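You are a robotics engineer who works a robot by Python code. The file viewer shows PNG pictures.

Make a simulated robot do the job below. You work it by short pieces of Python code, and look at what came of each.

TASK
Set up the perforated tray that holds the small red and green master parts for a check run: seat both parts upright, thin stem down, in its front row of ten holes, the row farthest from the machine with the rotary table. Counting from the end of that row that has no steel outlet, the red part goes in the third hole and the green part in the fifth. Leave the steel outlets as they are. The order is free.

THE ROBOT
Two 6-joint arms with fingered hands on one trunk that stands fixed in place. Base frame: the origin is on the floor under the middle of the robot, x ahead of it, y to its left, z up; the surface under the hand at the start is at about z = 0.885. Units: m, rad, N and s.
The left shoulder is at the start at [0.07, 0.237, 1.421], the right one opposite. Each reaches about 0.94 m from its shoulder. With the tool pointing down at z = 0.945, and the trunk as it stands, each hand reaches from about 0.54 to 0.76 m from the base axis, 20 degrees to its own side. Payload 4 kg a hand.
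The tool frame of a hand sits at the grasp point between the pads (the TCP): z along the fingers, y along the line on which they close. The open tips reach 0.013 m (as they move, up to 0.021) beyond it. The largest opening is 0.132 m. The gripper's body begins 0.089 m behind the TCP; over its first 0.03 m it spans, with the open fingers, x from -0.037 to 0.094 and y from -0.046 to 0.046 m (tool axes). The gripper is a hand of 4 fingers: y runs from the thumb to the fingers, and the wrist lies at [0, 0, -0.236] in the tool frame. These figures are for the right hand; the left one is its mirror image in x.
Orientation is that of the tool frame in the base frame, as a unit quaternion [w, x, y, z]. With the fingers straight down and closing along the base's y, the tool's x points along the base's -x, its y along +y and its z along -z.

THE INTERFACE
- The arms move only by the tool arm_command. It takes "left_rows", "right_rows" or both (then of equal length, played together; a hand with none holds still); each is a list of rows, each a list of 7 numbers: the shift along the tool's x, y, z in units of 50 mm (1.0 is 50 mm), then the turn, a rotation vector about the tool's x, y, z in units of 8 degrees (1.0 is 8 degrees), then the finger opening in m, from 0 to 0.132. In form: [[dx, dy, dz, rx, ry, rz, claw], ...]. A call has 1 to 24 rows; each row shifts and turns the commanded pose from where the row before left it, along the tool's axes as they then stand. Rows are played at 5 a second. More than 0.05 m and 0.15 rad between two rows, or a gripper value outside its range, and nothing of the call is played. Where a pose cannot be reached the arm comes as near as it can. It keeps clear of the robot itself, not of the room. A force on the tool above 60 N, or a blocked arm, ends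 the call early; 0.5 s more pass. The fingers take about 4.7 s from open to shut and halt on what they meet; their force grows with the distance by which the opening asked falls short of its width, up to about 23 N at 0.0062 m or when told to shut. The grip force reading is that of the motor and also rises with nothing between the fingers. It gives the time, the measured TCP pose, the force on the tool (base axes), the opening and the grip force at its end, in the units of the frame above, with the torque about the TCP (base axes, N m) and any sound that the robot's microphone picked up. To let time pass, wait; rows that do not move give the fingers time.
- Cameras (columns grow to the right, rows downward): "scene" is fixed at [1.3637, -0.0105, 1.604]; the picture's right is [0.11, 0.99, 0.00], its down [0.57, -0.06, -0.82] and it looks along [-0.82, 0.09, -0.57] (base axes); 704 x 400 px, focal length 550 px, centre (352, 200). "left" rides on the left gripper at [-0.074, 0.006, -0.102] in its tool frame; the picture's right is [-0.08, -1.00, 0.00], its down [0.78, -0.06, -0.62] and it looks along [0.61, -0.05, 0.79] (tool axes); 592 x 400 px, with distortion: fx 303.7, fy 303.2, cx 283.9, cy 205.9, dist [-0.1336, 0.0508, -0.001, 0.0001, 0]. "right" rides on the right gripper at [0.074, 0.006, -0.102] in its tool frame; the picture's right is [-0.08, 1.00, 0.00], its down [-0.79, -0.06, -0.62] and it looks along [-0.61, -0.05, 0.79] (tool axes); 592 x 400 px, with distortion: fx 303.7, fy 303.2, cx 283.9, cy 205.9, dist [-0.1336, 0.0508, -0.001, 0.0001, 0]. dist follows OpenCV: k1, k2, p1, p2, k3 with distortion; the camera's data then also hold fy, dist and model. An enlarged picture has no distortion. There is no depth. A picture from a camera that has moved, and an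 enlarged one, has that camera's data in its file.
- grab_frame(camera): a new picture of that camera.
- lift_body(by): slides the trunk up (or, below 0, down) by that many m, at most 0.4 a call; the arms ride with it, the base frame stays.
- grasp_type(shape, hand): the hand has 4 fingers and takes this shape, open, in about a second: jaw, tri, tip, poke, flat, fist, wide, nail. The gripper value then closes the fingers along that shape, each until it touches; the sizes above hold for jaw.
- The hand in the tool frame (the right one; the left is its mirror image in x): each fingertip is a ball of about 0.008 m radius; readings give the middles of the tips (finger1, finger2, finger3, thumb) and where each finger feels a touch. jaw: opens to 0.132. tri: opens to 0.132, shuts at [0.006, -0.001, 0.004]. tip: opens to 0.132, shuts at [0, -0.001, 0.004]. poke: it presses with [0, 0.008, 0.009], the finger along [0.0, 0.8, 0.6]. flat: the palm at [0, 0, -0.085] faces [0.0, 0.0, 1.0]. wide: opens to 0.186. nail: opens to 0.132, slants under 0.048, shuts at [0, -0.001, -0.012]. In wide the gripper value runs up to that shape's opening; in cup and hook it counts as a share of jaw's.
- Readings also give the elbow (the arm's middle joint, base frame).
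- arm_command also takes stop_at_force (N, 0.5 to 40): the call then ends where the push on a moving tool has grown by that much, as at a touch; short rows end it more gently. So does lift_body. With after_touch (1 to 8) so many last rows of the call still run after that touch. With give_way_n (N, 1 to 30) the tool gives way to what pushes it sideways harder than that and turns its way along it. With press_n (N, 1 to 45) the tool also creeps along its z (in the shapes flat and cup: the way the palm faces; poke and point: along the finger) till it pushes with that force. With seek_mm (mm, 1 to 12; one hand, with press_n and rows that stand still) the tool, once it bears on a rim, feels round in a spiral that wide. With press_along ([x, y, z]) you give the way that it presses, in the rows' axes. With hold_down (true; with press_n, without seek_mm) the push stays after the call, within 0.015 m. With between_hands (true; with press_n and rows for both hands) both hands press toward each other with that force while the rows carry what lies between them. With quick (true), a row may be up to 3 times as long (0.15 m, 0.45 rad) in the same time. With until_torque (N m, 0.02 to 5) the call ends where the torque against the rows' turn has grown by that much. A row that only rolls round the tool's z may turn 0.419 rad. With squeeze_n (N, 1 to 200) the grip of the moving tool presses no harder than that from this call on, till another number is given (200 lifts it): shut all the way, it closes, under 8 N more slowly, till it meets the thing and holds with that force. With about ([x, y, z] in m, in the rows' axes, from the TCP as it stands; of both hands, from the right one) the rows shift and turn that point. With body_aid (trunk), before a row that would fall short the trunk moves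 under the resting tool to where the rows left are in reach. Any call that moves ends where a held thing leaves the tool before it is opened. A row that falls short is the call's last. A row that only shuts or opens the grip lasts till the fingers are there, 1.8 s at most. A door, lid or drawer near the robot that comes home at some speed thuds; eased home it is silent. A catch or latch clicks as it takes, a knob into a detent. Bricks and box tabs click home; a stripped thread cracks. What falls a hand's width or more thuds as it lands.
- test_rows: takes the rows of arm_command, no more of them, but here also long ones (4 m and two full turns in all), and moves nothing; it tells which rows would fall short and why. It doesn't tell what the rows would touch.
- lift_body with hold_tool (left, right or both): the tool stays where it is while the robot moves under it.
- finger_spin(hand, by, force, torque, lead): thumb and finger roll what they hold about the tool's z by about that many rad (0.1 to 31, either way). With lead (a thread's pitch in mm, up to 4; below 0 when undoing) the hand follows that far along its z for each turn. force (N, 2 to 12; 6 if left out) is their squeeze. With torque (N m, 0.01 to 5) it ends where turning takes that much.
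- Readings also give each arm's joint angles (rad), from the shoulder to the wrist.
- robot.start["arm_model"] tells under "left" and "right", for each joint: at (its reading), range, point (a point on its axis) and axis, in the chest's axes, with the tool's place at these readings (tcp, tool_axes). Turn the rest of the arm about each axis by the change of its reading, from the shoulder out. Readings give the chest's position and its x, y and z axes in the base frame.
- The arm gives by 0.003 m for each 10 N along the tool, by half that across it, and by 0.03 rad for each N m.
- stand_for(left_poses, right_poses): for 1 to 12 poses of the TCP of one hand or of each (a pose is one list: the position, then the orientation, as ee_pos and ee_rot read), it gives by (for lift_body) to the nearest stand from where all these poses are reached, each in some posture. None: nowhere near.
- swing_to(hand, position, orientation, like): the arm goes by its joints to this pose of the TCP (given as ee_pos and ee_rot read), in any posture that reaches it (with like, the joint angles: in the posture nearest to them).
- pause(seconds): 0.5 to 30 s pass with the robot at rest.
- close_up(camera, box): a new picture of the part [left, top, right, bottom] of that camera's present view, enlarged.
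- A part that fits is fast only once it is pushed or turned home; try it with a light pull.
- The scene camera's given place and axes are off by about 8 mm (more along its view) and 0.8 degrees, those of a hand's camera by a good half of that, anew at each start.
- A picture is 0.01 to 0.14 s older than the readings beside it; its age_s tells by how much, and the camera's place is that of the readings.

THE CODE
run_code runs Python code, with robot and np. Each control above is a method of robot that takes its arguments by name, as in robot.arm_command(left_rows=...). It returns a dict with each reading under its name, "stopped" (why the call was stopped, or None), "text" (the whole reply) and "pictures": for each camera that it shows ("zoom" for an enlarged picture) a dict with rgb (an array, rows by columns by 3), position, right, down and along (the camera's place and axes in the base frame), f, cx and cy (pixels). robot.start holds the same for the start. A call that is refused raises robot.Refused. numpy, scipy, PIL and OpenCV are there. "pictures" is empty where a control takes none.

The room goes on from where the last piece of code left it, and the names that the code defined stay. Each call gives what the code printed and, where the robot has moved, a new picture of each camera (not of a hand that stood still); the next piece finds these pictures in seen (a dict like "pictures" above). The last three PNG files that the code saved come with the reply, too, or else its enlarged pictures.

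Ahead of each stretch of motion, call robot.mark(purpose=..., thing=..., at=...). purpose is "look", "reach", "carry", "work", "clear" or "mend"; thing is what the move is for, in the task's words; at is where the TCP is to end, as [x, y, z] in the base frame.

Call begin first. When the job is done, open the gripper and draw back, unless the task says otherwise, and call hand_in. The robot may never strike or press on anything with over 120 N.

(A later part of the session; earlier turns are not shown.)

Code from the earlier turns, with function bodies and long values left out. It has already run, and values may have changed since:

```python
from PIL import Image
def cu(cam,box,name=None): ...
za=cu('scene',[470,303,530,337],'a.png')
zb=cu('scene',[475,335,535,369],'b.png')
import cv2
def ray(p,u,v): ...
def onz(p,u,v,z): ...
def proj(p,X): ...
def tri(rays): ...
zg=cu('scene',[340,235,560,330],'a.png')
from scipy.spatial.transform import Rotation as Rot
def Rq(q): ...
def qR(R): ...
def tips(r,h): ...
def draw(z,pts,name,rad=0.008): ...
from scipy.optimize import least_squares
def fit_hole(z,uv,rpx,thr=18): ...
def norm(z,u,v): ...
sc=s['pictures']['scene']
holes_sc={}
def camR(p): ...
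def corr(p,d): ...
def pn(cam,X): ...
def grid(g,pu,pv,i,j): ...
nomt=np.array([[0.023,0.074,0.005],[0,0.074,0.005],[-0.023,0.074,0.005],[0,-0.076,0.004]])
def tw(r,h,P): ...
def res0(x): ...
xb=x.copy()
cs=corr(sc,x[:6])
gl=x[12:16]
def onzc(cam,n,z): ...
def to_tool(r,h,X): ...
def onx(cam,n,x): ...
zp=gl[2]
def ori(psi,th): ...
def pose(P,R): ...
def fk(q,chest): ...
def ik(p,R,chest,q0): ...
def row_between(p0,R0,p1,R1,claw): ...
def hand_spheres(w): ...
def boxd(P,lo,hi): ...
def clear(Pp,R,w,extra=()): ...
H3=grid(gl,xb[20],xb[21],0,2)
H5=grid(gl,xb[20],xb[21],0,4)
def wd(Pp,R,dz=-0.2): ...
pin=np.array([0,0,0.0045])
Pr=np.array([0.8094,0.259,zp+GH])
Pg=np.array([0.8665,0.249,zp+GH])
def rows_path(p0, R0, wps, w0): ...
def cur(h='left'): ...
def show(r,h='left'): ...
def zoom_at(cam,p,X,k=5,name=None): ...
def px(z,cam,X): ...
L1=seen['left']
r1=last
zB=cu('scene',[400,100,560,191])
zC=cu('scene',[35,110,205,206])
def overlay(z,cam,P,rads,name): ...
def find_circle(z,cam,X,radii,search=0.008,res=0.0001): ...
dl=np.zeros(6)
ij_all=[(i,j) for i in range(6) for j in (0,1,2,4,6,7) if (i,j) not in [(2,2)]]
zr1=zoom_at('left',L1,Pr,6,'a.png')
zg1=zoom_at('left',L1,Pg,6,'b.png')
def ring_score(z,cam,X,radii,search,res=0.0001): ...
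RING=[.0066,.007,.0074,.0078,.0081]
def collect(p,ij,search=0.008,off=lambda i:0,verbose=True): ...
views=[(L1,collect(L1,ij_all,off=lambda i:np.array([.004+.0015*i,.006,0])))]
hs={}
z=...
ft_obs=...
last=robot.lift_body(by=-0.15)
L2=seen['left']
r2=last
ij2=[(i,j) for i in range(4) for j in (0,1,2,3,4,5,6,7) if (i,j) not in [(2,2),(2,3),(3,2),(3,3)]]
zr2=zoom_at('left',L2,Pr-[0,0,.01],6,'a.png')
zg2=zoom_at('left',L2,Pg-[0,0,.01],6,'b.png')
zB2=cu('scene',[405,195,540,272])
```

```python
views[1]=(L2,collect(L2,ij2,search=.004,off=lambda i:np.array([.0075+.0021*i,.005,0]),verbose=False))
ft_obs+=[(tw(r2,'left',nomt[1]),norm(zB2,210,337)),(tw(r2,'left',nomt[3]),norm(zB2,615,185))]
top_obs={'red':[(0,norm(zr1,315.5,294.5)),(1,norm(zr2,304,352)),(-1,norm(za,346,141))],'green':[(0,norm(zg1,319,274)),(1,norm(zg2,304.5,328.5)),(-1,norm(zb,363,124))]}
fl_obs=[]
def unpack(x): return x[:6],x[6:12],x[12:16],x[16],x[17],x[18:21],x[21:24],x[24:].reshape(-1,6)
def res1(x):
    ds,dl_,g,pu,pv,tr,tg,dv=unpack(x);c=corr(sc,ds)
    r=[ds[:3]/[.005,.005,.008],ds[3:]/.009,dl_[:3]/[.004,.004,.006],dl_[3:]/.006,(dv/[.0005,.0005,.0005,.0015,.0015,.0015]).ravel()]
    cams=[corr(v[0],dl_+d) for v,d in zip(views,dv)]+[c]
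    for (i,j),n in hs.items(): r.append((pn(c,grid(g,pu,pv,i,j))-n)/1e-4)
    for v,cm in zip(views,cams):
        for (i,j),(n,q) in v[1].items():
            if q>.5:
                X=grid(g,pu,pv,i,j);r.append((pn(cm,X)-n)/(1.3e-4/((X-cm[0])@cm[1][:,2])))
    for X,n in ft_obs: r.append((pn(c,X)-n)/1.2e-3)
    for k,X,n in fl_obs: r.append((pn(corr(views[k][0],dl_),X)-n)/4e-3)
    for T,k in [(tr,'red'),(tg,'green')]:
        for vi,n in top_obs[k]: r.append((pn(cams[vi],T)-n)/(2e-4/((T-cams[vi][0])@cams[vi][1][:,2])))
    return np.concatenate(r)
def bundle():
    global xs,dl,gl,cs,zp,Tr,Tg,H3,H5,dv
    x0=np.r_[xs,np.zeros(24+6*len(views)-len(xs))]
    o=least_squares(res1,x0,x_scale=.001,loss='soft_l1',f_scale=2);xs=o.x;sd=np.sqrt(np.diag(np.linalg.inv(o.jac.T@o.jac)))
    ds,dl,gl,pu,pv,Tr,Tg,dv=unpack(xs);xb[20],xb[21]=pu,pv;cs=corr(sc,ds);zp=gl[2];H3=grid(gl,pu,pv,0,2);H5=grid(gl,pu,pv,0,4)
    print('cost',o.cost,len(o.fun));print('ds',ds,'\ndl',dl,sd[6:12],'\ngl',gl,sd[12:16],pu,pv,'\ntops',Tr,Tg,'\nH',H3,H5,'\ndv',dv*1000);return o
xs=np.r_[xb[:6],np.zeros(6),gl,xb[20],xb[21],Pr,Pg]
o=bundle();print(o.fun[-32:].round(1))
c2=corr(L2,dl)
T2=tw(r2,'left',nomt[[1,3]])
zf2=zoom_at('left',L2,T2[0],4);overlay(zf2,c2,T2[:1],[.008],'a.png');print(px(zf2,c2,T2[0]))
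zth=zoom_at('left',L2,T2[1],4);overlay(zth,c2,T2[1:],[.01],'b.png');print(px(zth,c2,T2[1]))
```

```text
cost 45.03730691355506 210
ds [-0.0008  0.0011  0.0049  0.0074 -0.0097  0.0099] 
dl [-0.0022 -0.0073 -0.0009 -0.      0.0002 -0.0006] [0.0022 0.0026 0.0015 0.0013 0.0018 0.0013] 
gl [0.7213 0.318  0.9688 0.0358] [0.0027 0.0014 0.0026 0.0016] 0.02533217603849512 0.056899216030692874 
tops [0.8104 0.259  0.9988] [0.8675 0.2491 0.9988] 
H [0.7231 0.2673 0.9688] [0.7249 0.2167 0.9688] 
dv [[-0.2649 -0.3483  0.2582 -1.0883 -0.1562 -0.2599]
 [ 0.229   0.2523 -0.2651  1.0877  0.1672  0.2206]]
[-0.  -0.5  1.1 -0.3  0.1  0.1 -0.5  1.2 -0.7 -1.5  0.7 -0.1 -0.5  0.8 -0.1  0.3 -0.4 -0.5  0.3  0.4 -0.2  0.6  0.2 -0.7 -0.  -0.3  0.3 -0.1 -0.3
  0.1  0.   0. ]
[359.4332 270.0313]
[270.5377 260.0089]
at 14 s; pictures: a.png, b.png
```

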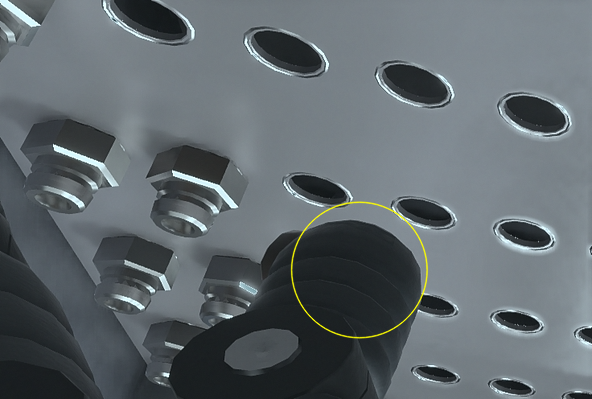

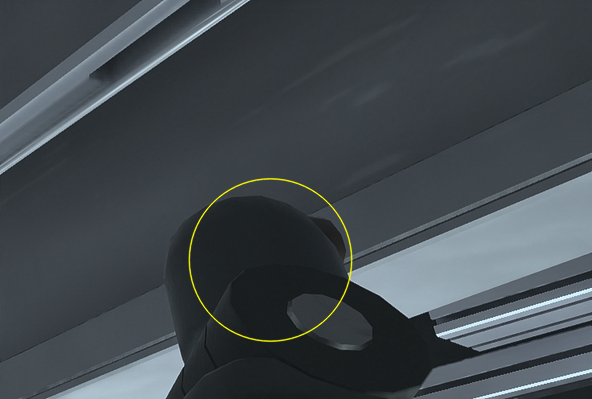

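```python
sil=[]  # (view index or -1, ball centre in base by the reading, which ball, normalised points, view whose pose noise applies)
sil.append((1,T2[0],0,[norm(zf2,*u) for u in [(310,228),(330,222),(357,219),(390,229),(410,245),(420,262),(422,290)]]))
sil.append((1,T2[1],1,[norm(zth,*u) for u in [(170,240),(185,216),(210,200),(245,196),(275,199),(300,211),(164,275)]]))
res1_old=res1
RB=[.0082,.0098]
def res1(x):
    ds,dl_=x[:6],x[6:12];r=[res1_old(x)]
    for k,X,b,N in sil:
        cm=corr(views[k][0],dl_) if k>=0 else corr(sc,ds)
        D=np.c_[np.array(N),np.ones(len(N))]@cm[1].T;D/=np.linalg.norm(D,axis=1)[:,None]
        r.append((np.linalg.norm(np.cross(X-cm[0],D),axis=1)-RB[b])/(3e-4 if k>=0 else 1e-3))
    return np.concatenate(r)
o=bundle();print(o.fun[-46:].round(1))
c2=corr(L2,dl+dv[1])
def draw_part(z,cam,T,name,axis=np.array([0,0,1.]),yaw=0.5,balls=()):
    im=z['rgb'].copy();a=np.linspace(0,2*np.pi,49)
    e1=np.cross([0,1,0],axis);e1/=np.linalg.norm(e1);e2=np.cross(axis,e1)
    def poly(rd,h,a,col):
        Pp=T+axis*(h-.03)+rd*(np.outer(np.cos(a),e1)+np.outer(np.sin(a),e2))
        cv2.polylines(im,[((px(z,cam,Pp)-.5)*16).astype(np.int32)],True,col,1,cv2.LINE_AA,4)
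    for rd,h in [(.0055,.03),(.0065,.0285),(.0065,.024),(.0058,0.0005)]: poly(rd,h,a,(255,255,0))
    for h in (.012,.0194): poly(.0098,h,np.radians(np.arange(6)*60+30+yaw),(0,255,255))
    for X,rd in balls:
        d=X-cam[0];d/=np.linalg.norm(d);u=np.cross(d,[0,0,1]);u/=np.linalg.norm(u);v=np.cross(d,u)
        Pp=X+rd*(np.outer(np.cos(a),u)+np.outer(np.sin(a),v))
        cv2.polylines(im,[((px(z,cam,Pp)-.5)*16).astype(np.int32)],True,(255,0,255),1,cv2.LINE_AA,4)
    Image.fromarray(im).save(name)
zz=zoom_at('left',L2,Pr-[0,0,.008],8);draw_part(zz,c2,Tr,'a.png');draw_part(za,cs,Tr,'b.png')
```

```text
cost 50.19212220545974 224
ds [-0.0009  0.0009  0.0049  0.0074 -0.0095  0.0099] 
dl [-0.0002 -0.0093 -0.0022 -0.0001  0.0002  0.0002] [0.0003 0.0002 0.0003 0.0013 0.0016 0.001 ] 
gl [0.7191 0.3192 0.9666 0.0357] [0.0004 0.0004 0.0004 0.0014] 0.025422676533645522 0.057097815734977415 
tops [0.8085 0.26   0.9967] [0.8657 0.25   0.9968] 
H [0.7209 0.2684 0.9666] [0.7227 0.2176 0.9666] 
dv [[-0.3777 -0.2351  0.2224 -1.0116 -0.3217 -0.9053]
 [ 0.133  -0.0423 -0.076   1.332   0.0596 -0.3749]]
[-0.1 -0.3  1.1 -0.2  0.   0.2 -0.6  1.3 -0.8 -1.3  0.6  0.  -0.5  1.  -0.1  0.5 -0.5 -0.4  0.2  0.5 -0.2  0.6  0.2 -0.7 -0.  -0.3  0.3 -0.1 -0.3
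  0.1  0.   0.  -0.9 -1.  -0.   0.3  0.4 -0.  -1.4 -0.3  1.1  1.5  0.   0.  -0.6 -1.3]
at 14 s; pictures: a.png, b.png
```

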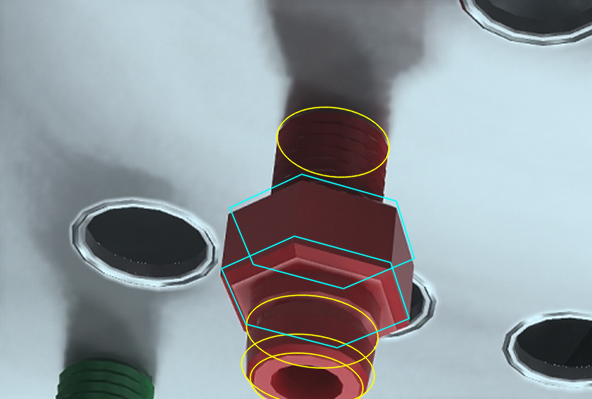

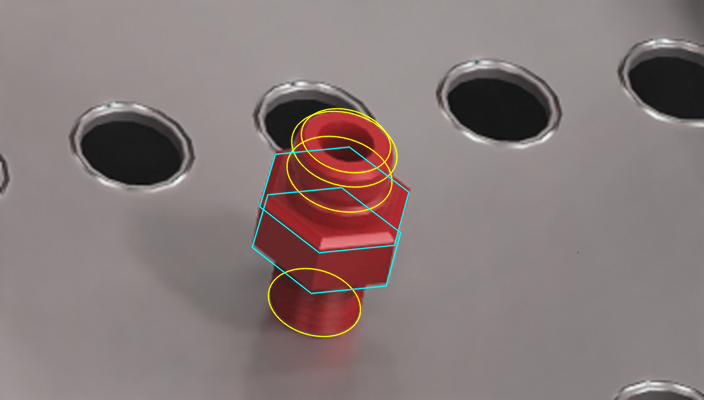

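```python
GH=0.0277
def smooth(p0,R0,p1,R1,w0,w1,n,arc=0.0):
    rv=Rot.from_matrix(R0.T@R1).as_rotvec();W=[]
    for k in range(1,n+1):
        t=k/n;u=t*t*(3-2*t)
        W.append((p0+(p1-p0)*u+np.array([0,0,arc*np.sin(np.pi*u)]),R0@Rot.from_rotvec(rv*u).as_matrix(),w0+(w1-w0)*t,1))
    return W
p0,R0=cur();Rr_=ori(25,18);pt=np.r_[Tr[:2],zp+.045]-Rr_@pin
W=smooth(p0,R0,pt,Rr_,0.125,0.026,18,arc=.008)
print(min(clear(p+R@pin,R,w,[(Tg,.03)])[0] for p,R,w,_ in W))
rows=rows_path(p0,R0,W,0.132);t=robot.test_rows(left_rows=rows);print(t['text'])
if t['text'].startswith('every'):
    robot.mark(purpose='reach',thing='red master part',at=[float(v) for v in np.r_[Tr[:2],zp+GH]-Rr_@pin])
    last=robot.arm_command(left_rows=rows);show(last);print(pt,qR(Rr_))
```

```text
(33.2, 'part0', 'f2tip')
every row is in reach
left fingertips at the last pose, as now bent (base frame): [[0.827, 0.154, 1.021], [0.839, 0.192, 1.012], [0.867, 0.172, 1.035], [0.776, 0.328, 1.013]]
time: 17.6
left_ee_pos: [0.8072, 0.2581, 1.0159]
left_ee_rot: [-0.032, 0.965, 0.211, 0.154]
left_ft_force: [-0.9, 0.3, 0.0]
left_moment: [0.0, 0.0, 0.0]
left_gripper_width: 0.0274
left_gripper_force: 0.0
left_shape: tip
left_fingertips: [[-0.0235, 0.1011, -0.0111], [-0.0002, 0.0201, 0.0043], [0.0234, 0.101, -0.0108], [0.0006, -0.0211, 0.0029]]
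left_joint angles: [1.138, -0.014, 0.0, 0.789, -0.138, -1.637, -1.157]
left_elbow: [0.4083, 0.2327, 1.1501]
left joints allow a turn about the tool's z of: [1.745, -4.014]
trunk travel left (down, up): [-0.754, 0.186]
chest position: [0.0009, -0.0001, 1.2727]
stopped None
[0.8072 0.2594 1.0159] [np.float64(-0.03385861521992122), np.float64(0.9642761832019457), np.float64(0.21377488312957704), np.float64(0.1527263435947202)]
at 18 s; pictures: scene, left
```

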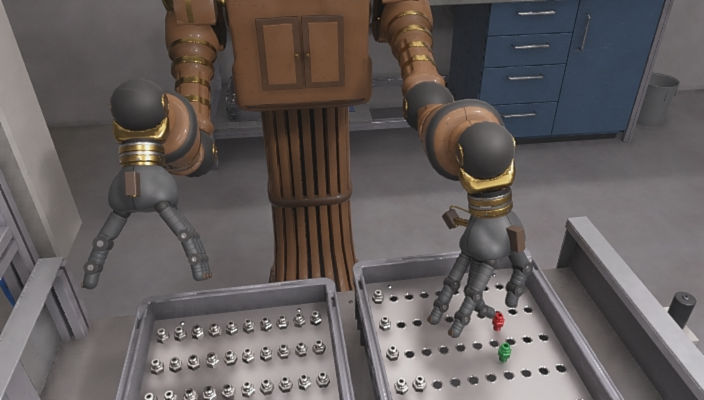

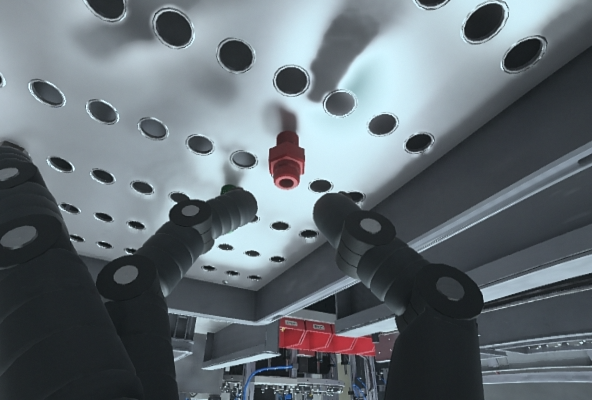

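```python
L3=seen['left'];r3=last
ij3=[(0,0),(0,1)]+[(1,j) for j in range(6)]+[(2,j) for j in (1,3,4,5,6,7)]
views.append((L3,collect(L3,ij3,search=.003)))
c3=corr(L3,dl)
B3=tw(r3,'left',[[0,.0137+.0082,.005],[0,-.0137-.0098,.004]])
zl3=zoom_at('left',L3,Tr+[0,0,.003],3);draw_part(zl3,c3,Tr,'a.png',balls=zip(B3,RB))
zs3=cu('scene',[455,275,551,330],'b.png');draw_part(zs3,cs,Tr,'c.png',balls=zip(B3,RB))
```

```text
0 0 0.63 [-1.4 -0.4  0. ]
1 0 0.69 [-1.6 -0.3  0. ]
1 1 0.74 [-1.5 -0.2  0. ]
1 2 0.72 [-1.4 -0.2  0. ]
1 3 0.74 [-1.5  0.   0. ]
1 4 0.65 [-1.4  0.   0. ]
2 1 0.65 [-1.6 -0.1  0. ]
2 3 0.71 [-1.6  0.   0. ]
2 4 0.7 [-1.5  0.1  0. ]
2 5 0.66 [-1.5  0.2  0. ]
2 6 0.66 [-1.5  0.2  0. ]
2 7 0.66 [-1.4  0.3  0. ]
at 18 s; pictures: a.png, b.png, c.png
```

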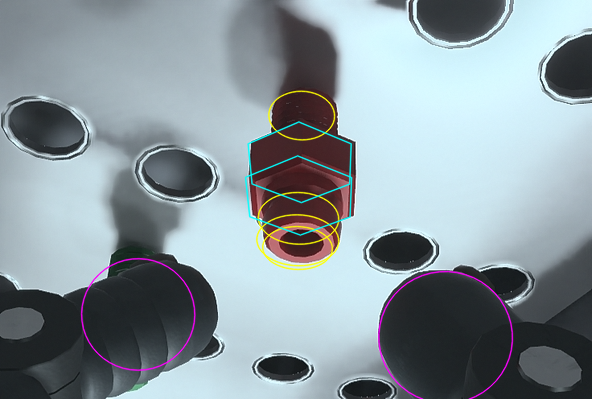

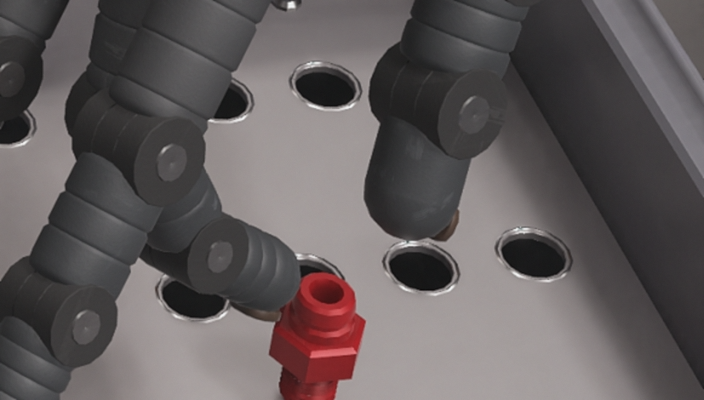

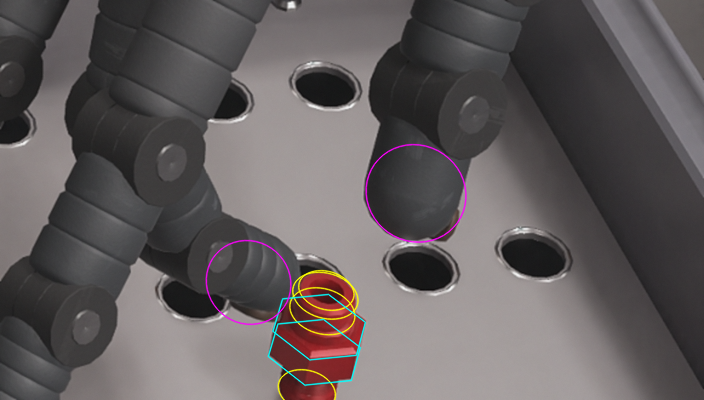

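```python
g=robot.grab_frame(camera='left');print(g['text'],g['pictures']['left']['position'],L3['position'],r3['pictures']['left']['position'] if 'left' in r3['pictures'] else None)
o=bundle()
c3=corr(L3,dl+dv[2])
zl3=zoom_at('left',L3,(B3[0]+B3[1])/2,3.2);zs3=cu('scene',[468,285,532,322])
def bright(z,name,gam=.55): Image.fromarray((255*(z['rgb']/255.)**gam).astype(np.uint8)).resize((z['rgb'].shape[1]*2,z['rgb'].shape[0]*2),Image.BICUBIC).save(name)
bright(zl3,'a.png');bright(zs3,'b.png')
zs3b=cu('scene',[410,190,570,345]);bright(zs3b,'c.png',.8)
```

```text
taken [0.7167 0.2117 1.089 ] [0.7167 0.2117 1.089 ] None
cost 53.40528406210552 254
ds [-0.0007  0.0009  0.0051  0.0074 -0.0098  0.0098] 
dl [-0.0002 -0.0093 -0.0022 -0.0001  0.0001  0.0003] [0.0003 0.0002 0.0003 0.0012 0.0014 0.0009] 
gl [0.7187 0.3193 0.9665 0.036 ] [0.0004 0.0003 0.0004 0.0013] 0.025426917092978726 0.057108077002234164 
tops [0.8082 0.2601 0.9966] [0.8654 0.2501 0.9966] 
H [0.7205 0.2684 0.9665] [0.7224 0.2176 0.9665] 
dv [[-0.2354 -0.4368 -0.0032 -0.8916  0.0507 -1.1643]
 [ 0.2859 -0.2832 -0.2944  1.4439  0.4151 -0.6336]
 [-0.3476  0.5321  0.5517 -0.275  -0.8681  0.641 ]]
at 18 s; pictures: a.png, b.png, c.png
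```

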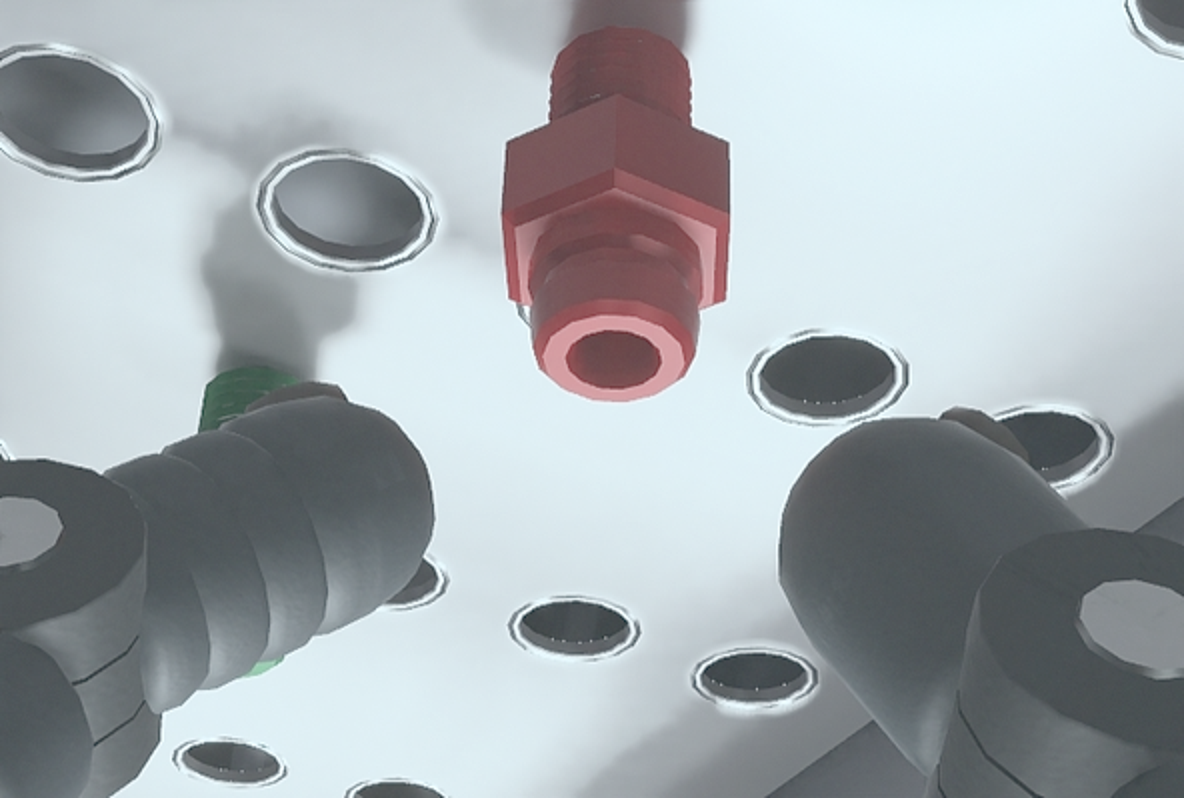

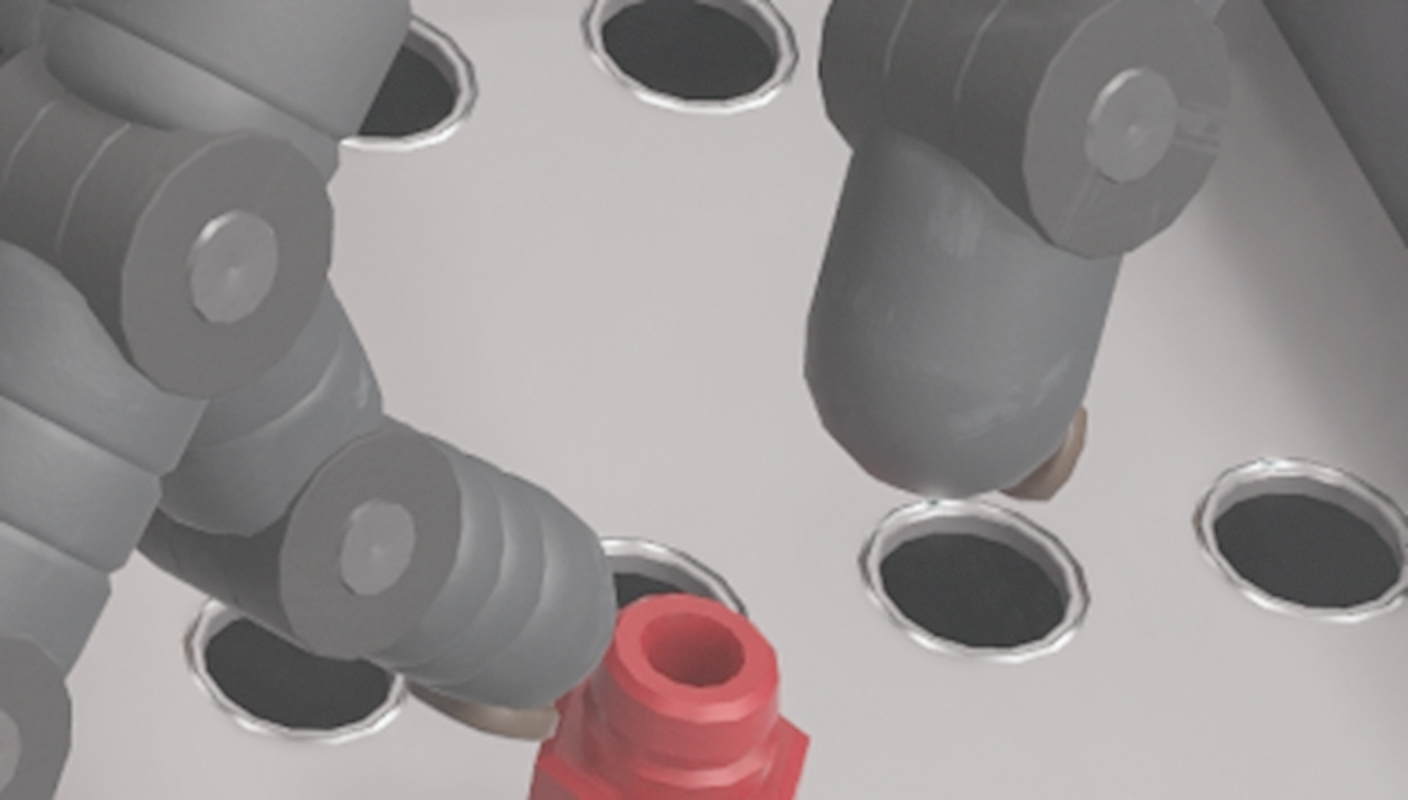

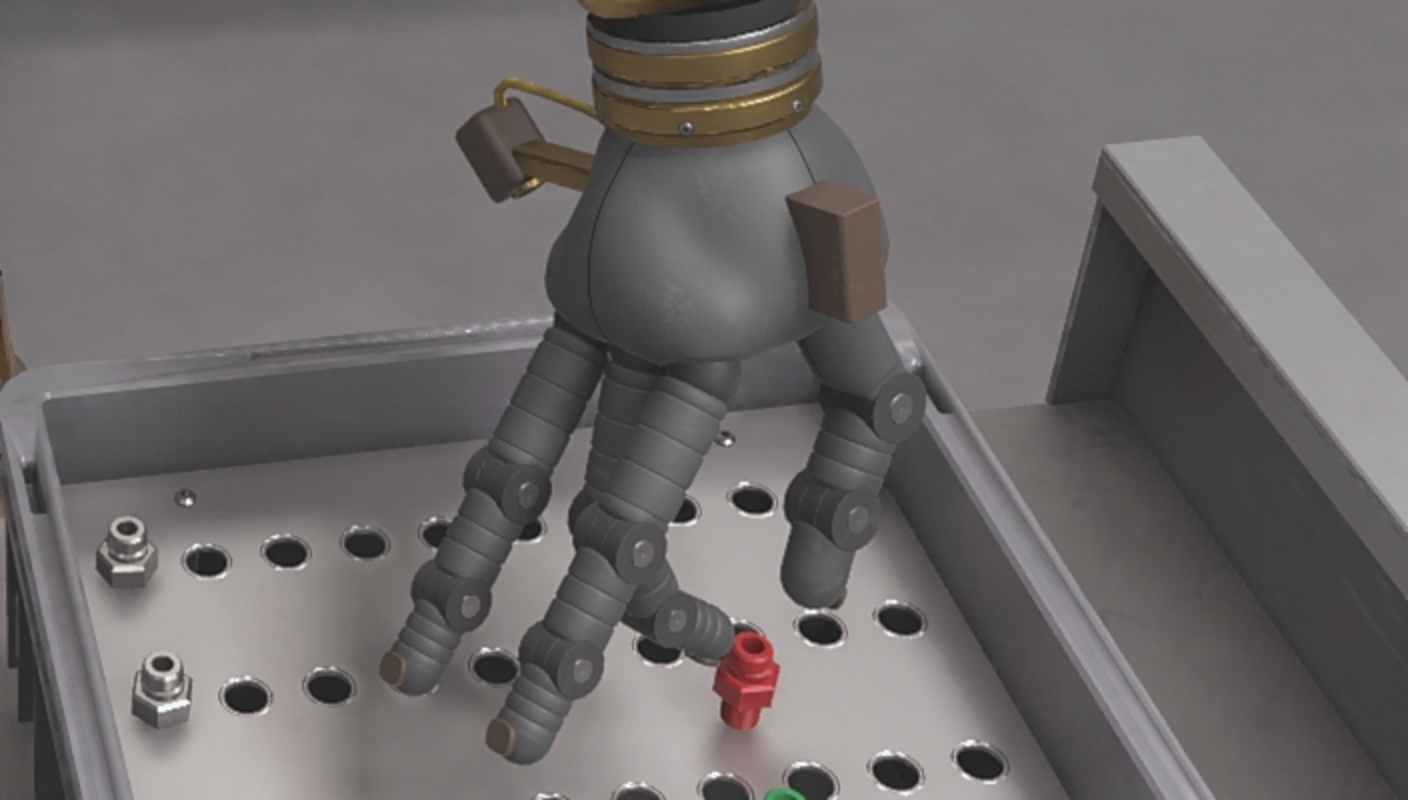

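```python
def true_tool(r,p,d):
    # tool pose that goes with camera picture p once its pose noise d is taken out
    R=Rq(r['left_ee_rot']);t=np.array(r['left_ee_pos']);a=corr(p,dl);b=corr(p,dl+d);M=b[1]@a[1].T
    return b[0]+M@(t-a[0]),M@R
t3,Rt3=true_tool(r3,L3,dv[2]);print(t3)
def fit_ball(obs,X0,r0=None):
    def f(v):
        out=[]
        for cm,z,U in obs:
            D=np.array([np.r_[norm(z,u/2,w/2),1] for u,w in U])@cm[1].T;D/=np.linalg.norm(D,axis=1)[:,None]
            out.append(np.linalg.norm(np.cross(v[:3]-cm[0],D),axis=1)-(r0 or v[3]))
        return np.concatenate(out)*1000
    o=least_squares(f,np.r_[X0,.009],x_scale=.001);return o.x,o.fun
bf,e=fit_ball([(c3,zl3,[(350,400),(380,412),(405,436),(428,478),(434,510),(431,535),(415,575)]),(cs,zs3,[(560,502),(597,533),(612,575),(615,610),(603,660),(570,690),(530,707)])],B3[0]);print(bf,(bf[:3]-t3)@Rt3,e.round(2))
bt,e=fit_ball([(c3,zl3,[(900,417),(865,420),(825,447),(790,488),(781,525),(780,565),(790,600)]),(cs,zs3,[(807,340),(805,375),(822,425),(865,472),(915,493),(965,498),(1010,487),(1055,452)])],B3[1]);print(bt,(bt[:3]-t3)@Rt3,e.round(2))
def on_toolx(cm,n,x,t,R):
    o=(cm[0]-t)@R;d=(cm[1]@np.r_[n,1])@R;return o+d*(x-o[0])/d[0]
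def normd(p,u,v):
    o,d=ray(p,u,v);c=d@camR(p);return c[:2]/c[2]
print('th k2',on_toolx(c3,norm(zl3,571.5,314),-.012,t3,Rt3),on_toolx(cs,norm(zs3,566,62.5),.012,t3,Rt3))
print('th k1',on_toolx(c3,normd(L3,449,288),-.013,t3,Rt3),on_toolx(cs,norm(zs3b,450,203),.013,t3,Rt3))
print('f k2',on_toolx(c3,norm(zl3,10,265),-.0105,t3,Rt3),on_toolx(cs,norm(zs3,189,273),.0105,t3,Rt3))
print('f k1',on_toolx(c3,normd(L3,125,274),-.011,t3,Rt3))
print('idle',on_toolx(cs,norm(zs3b,263.5,246.5),-.012,t3,Rt3),on_toolx(cs,norm(zs3b,234,303.5),-.0125,t3,Rt3),on_toolx(cs,norm(zs3b,208.5,333.5),-.023,t3,Rt3))
print('part top in tool',(Tr-t3)@Rt3)
Rz=Rot.from_euler('z',gl[3]).as_matrix()
for uv in [(80,205),(563,152)]: print((onzc(cs,norm(zg,*uv),zp)-gl[:3])@Rz)
for uv in [(68,152),(572,97),(65,134),(560,80),(300,108)]: print((onzc(cs,norm(zg,*uv),zp+.0385)-gl[:3])@Rz)
```

```text
[0.8081 0.2581 1.0161]
[0.8159 0.2419 1.0117 0.0077] [-0.0011  0.018   0.0043] [ 0.08  0.11 -0.07 -0.11 -0.03 -0.04  0.07 -0.12  0.16 -0.05 -0.03  0.21 -0.06 -0.13]
[0.7987 0.2787 1.012  0.0092] [-0.0012 -0.0227  0.0038] [-0.11  0.25  0.05  0.22  0.02  0.02 -0.01 -0.16 -0.03 -0.03 -0.06 -0.2  -0.09  0.04  0.08]
th k2 [-0.012  -0.0315 -0.0155] [ 0.012  -0.0292 -0.0172]
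th k1 [-0.013  -0.05   -0.0435] [ 0.013  -0.0473 -0.0465]
f k2 [-0.0105  0.0336 -0.011 ] [ 0.0105  0.037  -0.0127]
f k1 [-0.011   0.0464 -0.0425]
idle [-0.012   0.0654 -0.0552] [-0.0125  0.089  -0.0297] [-0.023   0.1011 -0.0117]
part top in tool [-0.0052 -0.0018  0.0188]
[-0.0413 -0.2436  0.    ]
[-0.0415  0.02    0.    ]
[-0.0401 -0.25    0.0385]
[-0.0414  0.0187  0.0385]
[-0.0541 -0.2493  0.0385]
[-0.0559  0.0179  0.0385]
[-0.0552 -0.1246  0.0385]
at 18 s; pictures: none, as the robot has not moved
```

```python
def gap_mid(bf,bt):
    d=bt[:3]-bf[:3];d/=np.linalg.norm(d);return (bf[:3]+bf[3]*d+bt[:3]-bt[3]*d)/2
mid=gap_mid(bf,bt);mid_cam=(mid-c3[0])@c3[1];bf_cam=(bf[:3]-c3[0])@c3[1];bt_cam=(bt[:3]-c3[0])@c3[1];tool_cam=((t3-c3[0])@c3[1],c3[1].T@Rt3)
def shift_rows(d,w,fr,R=None):
    R=cur()[1] if R is None else R
    return [[float(v) for v in R.T@np.asarray(d)*f/0.05]+[0,0,0,w] for f in fr]
def locate(p,ij,search=.004):
    ob={k:v for k,v in collect(p,ij,search=search,verbose=False).items() if v[1]>.55}
    def f(d):
        cm=corr(p,dl+d);r=[d/[.0007,.0007,.0007,.002,.002,.002]]
        for (i,j),(n,q) in ob.items():
            X=grid(gl,xb[20],xb[21],i,j);r.append((pn(cm,X)-n)/(1.3e-4/((X-cm[0])@cm[1][:,2])))
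        return np.concatenate(r)
    o=least_squares(f,np.zeros(6),x_scale=.001,loss='soft_l1');print('locate',len(ob),round(o.cost,1),o.x*1000)
    return corr(p,dl+o.x)
d=np.r_[Tr[:2],zp+GH]-mid;print(d)
last=robot.arm_command(left_rows=shift_rows(d,0.026,[.25,.35,.27,.13]));show(last)
L4=robot.grab_frame(camera='left')['pictures']['left'];c4=locate(L4,ij3)
print('mid-target',(c4[0]+c4[1]@mid_cam-np.r_[Tr[:2],zp+GH])*1000)
balls=[(c4[0]+c4[1]@bf_cam,bf[3]),(c4[0]+c4[1]@bt_cam,bt[3])]
draw_part(zoom_at('left',L4,Tr-[0,0,.008],3),c4,Tr,'a.png',balls=balls);draw_part(cu('scene',[464,295,534,335]),cs,Tr,'b.png',balls=balls)
```

```text
[ 0.0006  0.0005 -0.0177]
time: 19.3
left_ee_pos: [0.8075, 0.2588, 0.9996]
left_ee_rot: [-0.034, 0.965, 0.211, 0.151]
left_ft_force: [0.2, 0.5, -0.3]
left_moment: [0.01, -0.01, -0.02]
left_gripper_width: 0.0278
left_gripper_force: 0.1
left_shape: tip
left_fingertips: [[-0.023, 0.0994, -0.0103], [0.0003, 0.0207, 0.0046], [0.023, 0.0999, -0.0102], [-0.0002, -0.0215, 0.0034]]
left_joint angles: [1.131, -0.014, 0.0, 0.759, -0.138, -1.607, -1.154]
left_elbow: [0.4066, 0.2328, 1.1489]
left joints allow a turn about the tool's z of: [1.745, -4.014]
trunk travel left (down, up): [-0.754, 0.186]
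chest position: [0.0009, -0.0001, 1.2727]
stopped None
locate 13 2.3 [-0.2527  0.4936  1.1408 -0.5826  0.177   0.5168]
mid-target [ 0.0284 -0.2234  1.9615]
at 19 s; pictures: scene, left, a.png, b.png
```

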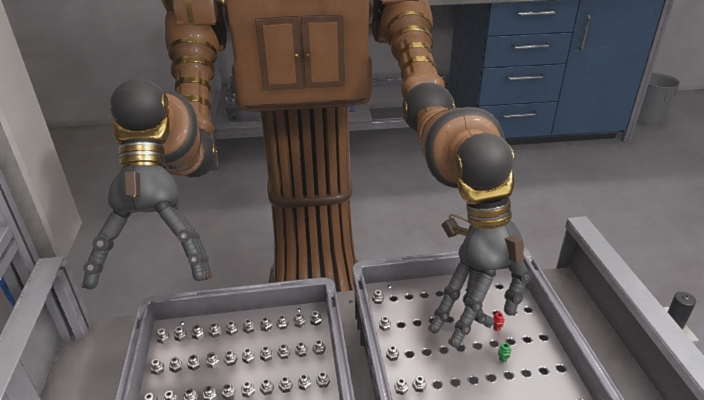

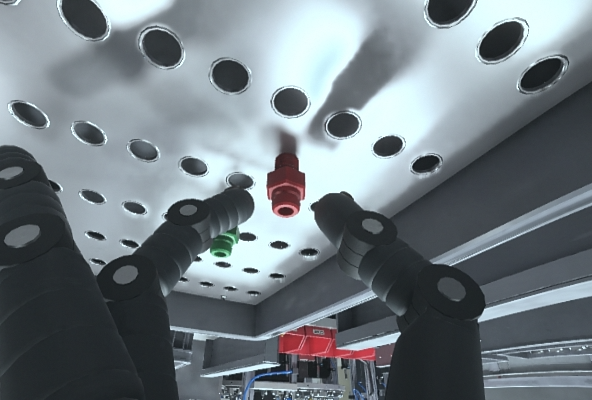

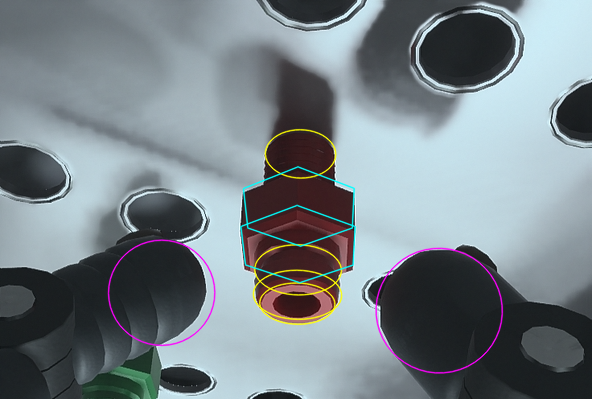

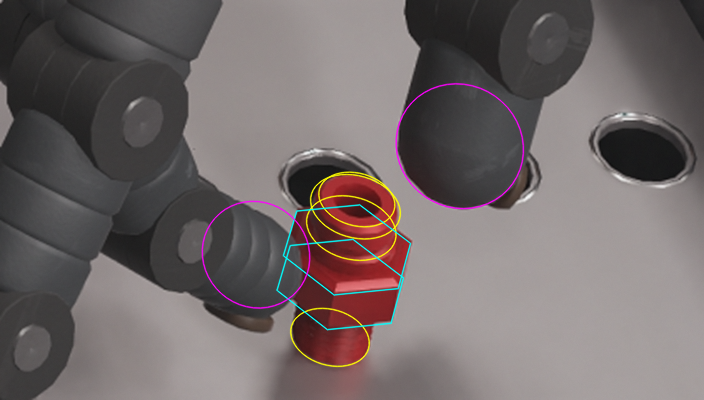

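```python
last=robot.arm_command(left_rows=shift_rows([0,0.0003,-0.002],0.020,[.6,.4,0]),squeeze_n=6);show(last)
L5=robot.grab_frame(camera='left')['pictures']['left'];c5=locate(L5,ij3)
print('mid-target',(c5[0]+c5[1]@mid_cam-np.r_[Tr[:2],zp+GH])*1000)
zl5=zoom_at('left',L5,Tr-[0,0,.008],3.5);zs5=cu('scene',[468,295,532,332]);bright(zl5,'a.png');bright(zs5,'b.png')
```

```text
time: 20.4
left_ee_pos: [0.8078, 0.2592, 0.9979]
left_ee_rot: [-0.033, 0.965, 0.211, 0.15]
left_ft_force: [-0.5, -0.9, -0.3]
left_moment: [-0.01, -0.01, 0.03]
left_gripper_width: 0.0211
left_gripper_force: 0.0
left_shape: tip
left_fingertips: [[-0.0229, 0.101, -0.0111], [-0.0005, 0.0163, 0.0052], [0.0232, 0.0982, -0.0081], [-0.0001, -0.0198, 0.0025]]
left_joint angles: [1.127, -0.014, 0.0, 0.761, -0.138, -1.606, -1.154]
left_elbow: [0.4059, 0.2283, 1.1483]
left joints allow a turn about the tool's z of: [1.745, -4.014]
trunk travel left (down, up): [-0.754, 0.186]
chest position: [0.0009, -0.0001, 1.2727]
stopped None
locate 12 1.7 [-0.6244  0.0243  0.6213  0.3135  0.7031 -0.9682]
mid-target [-0.4195 -0.2161 -0.1822]
at 20 s; pictures: scene, left, a.png, b.png
```

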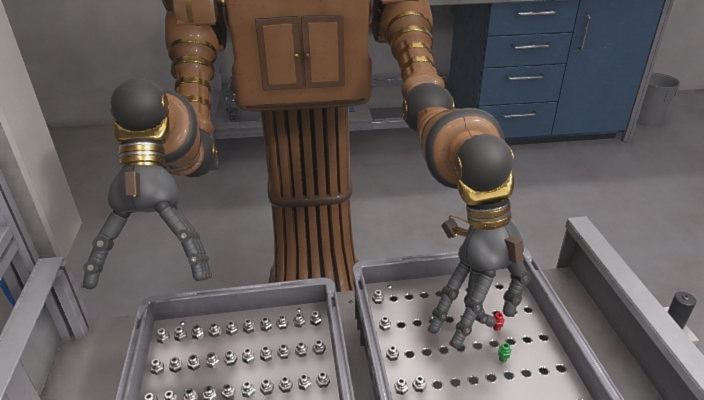

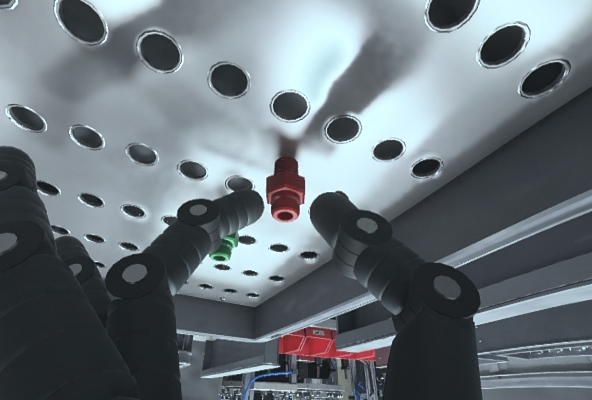

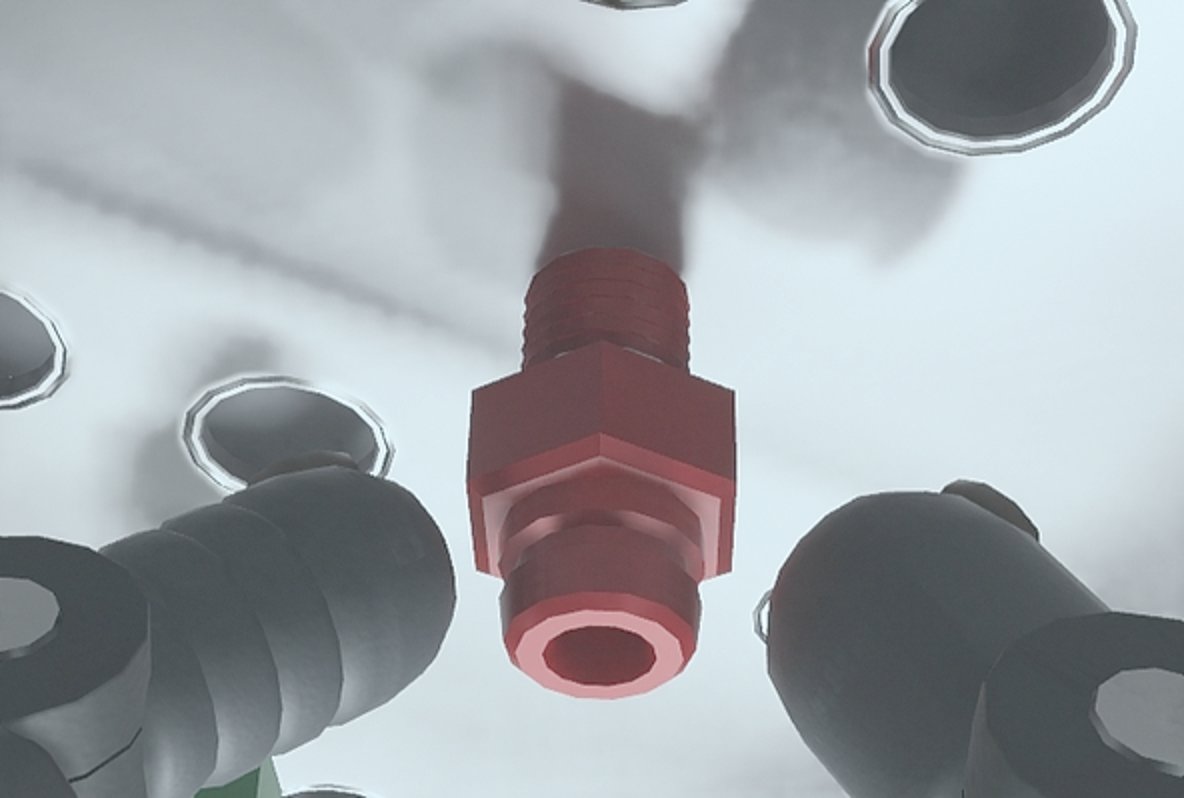

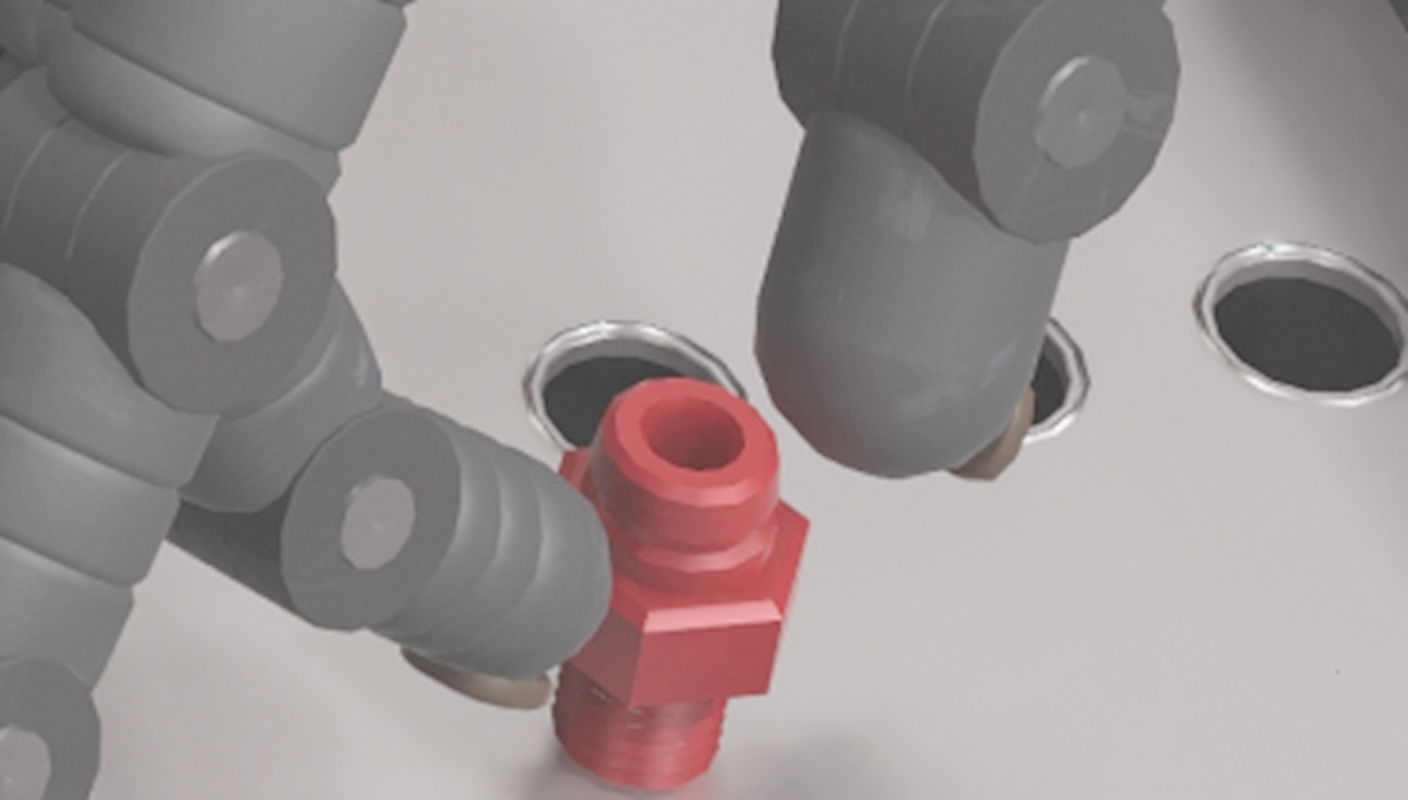

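```python
bf,e=fit_ball([(c5,zl5,[(370,473),(402,486),(428,512),(448,552),(457,595),(452,622),(437,662)]),(cs,zs5,[(560,475),(593,505),(608,545),(611,580),(600,628),(568,658),(528,676)])],bf[:3]);print((bf[:3]-np.r_[Tr[:2],zp])@ori(25,0)*1000,bf[3],e.round(2))
bt,e=fit_ball([(c5,zl5,[(905,491),(865,495),(820,522),(781,570),(769,620),(768,665),(785,710)]),(cs,zs5,[(758,310),(756,348),(772,402),(818,452),(865,472),(915,478),(955,468)])],bt[:3]);print((bt[:3]-np.r_[Tr[:2],zp])@ori(25,0)*1000,bt[3],e.round(2))
```

```text
[ -0.1691  16.6904 -26.2506] 0.007466011282798388 [-0.03  0.08 -0.04 -0.13  0.12  0.11  0.41 -0.16 -0.04 -0.23 -0.2   0.1  -0.05  0.06]
[ -0.43   -19.6582 -27.7301] 0.00927687809131423 [-0.13  0.12  0.    0.02 -0.16  0.03  0.03 -0.01  0.02  0.08  0.03 -0.08  0.03  0.03]
at 20 s; pictures: none, as the robot has not moved
```

```python
rows=shift_rows([0.0003,0.0001,0.0006],0.017,[1])+[[0,0,0,0,0,0,0.0]]*2
last=robot.arm_command(left_rows=rows,squeeze_n=6);show(last)
L6=robot.grab_frame(camera='left')['pictures']['left'];c6=locate(L6,ij3)
print('mid-target',(c6[0]+c6[1]@mid_cam-np.r_[Tr[:2],zp+GH])*1000)
zl6=zoom_at('left',L6,Tr-[0,0,.008],3.5);zs6=cu('scene',[468,297,532,334]);bright(zl6,'a.png');bright(zs6,'b.png')
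```

```text
time: 22.8
left_ee_pos: [0.8086, 0.2582, 0.9979]
left_ee_rot: [-0.034, 0.965, 0.21, 0.151]
left_ft_force: [0.7, -0.6, 4.3]
left_mean force: [-0.07, -0.07, 1.3]
left_moment: [-0.03, -0.01, 0.01]
left_gripper_width: 0.0073
left_gripper_force: 5.9
left_shape: tip
left_fingertips: [[-0.0229, 0.0863, 0.0013], [0.0002, 0.0114, 0.0051], [0.0224, 0.0849, 0.0013], [-0.0001, -0.0146, 0.0022]]
left_touch: [-, [-0.001, 0.0058, 0.0065], -, [-0.0016, -0.0079, 0.005]]
left_joint angles: [1.133, -0.014, 0.0, 0.75, -0.138, -1.6, -1.154]
left_elbow: [0.41, 0.2321, 1.1488]
left joints allow a turn about the tool's z of: [1.745, -4.014]
trunk travel left (down, up): [-0.754, 0.186]
chest position: [0.0004, -0.0002, 1.2727]
stopped None
locate 11 2.3 [ 0.5092  0.3832  0.7361  0.8513  0.7007 -0.3518]
mid-target [ 0.376  -0.0831  0.2726]
at 23 s; pictures: scene, left, a.png, b.png
```

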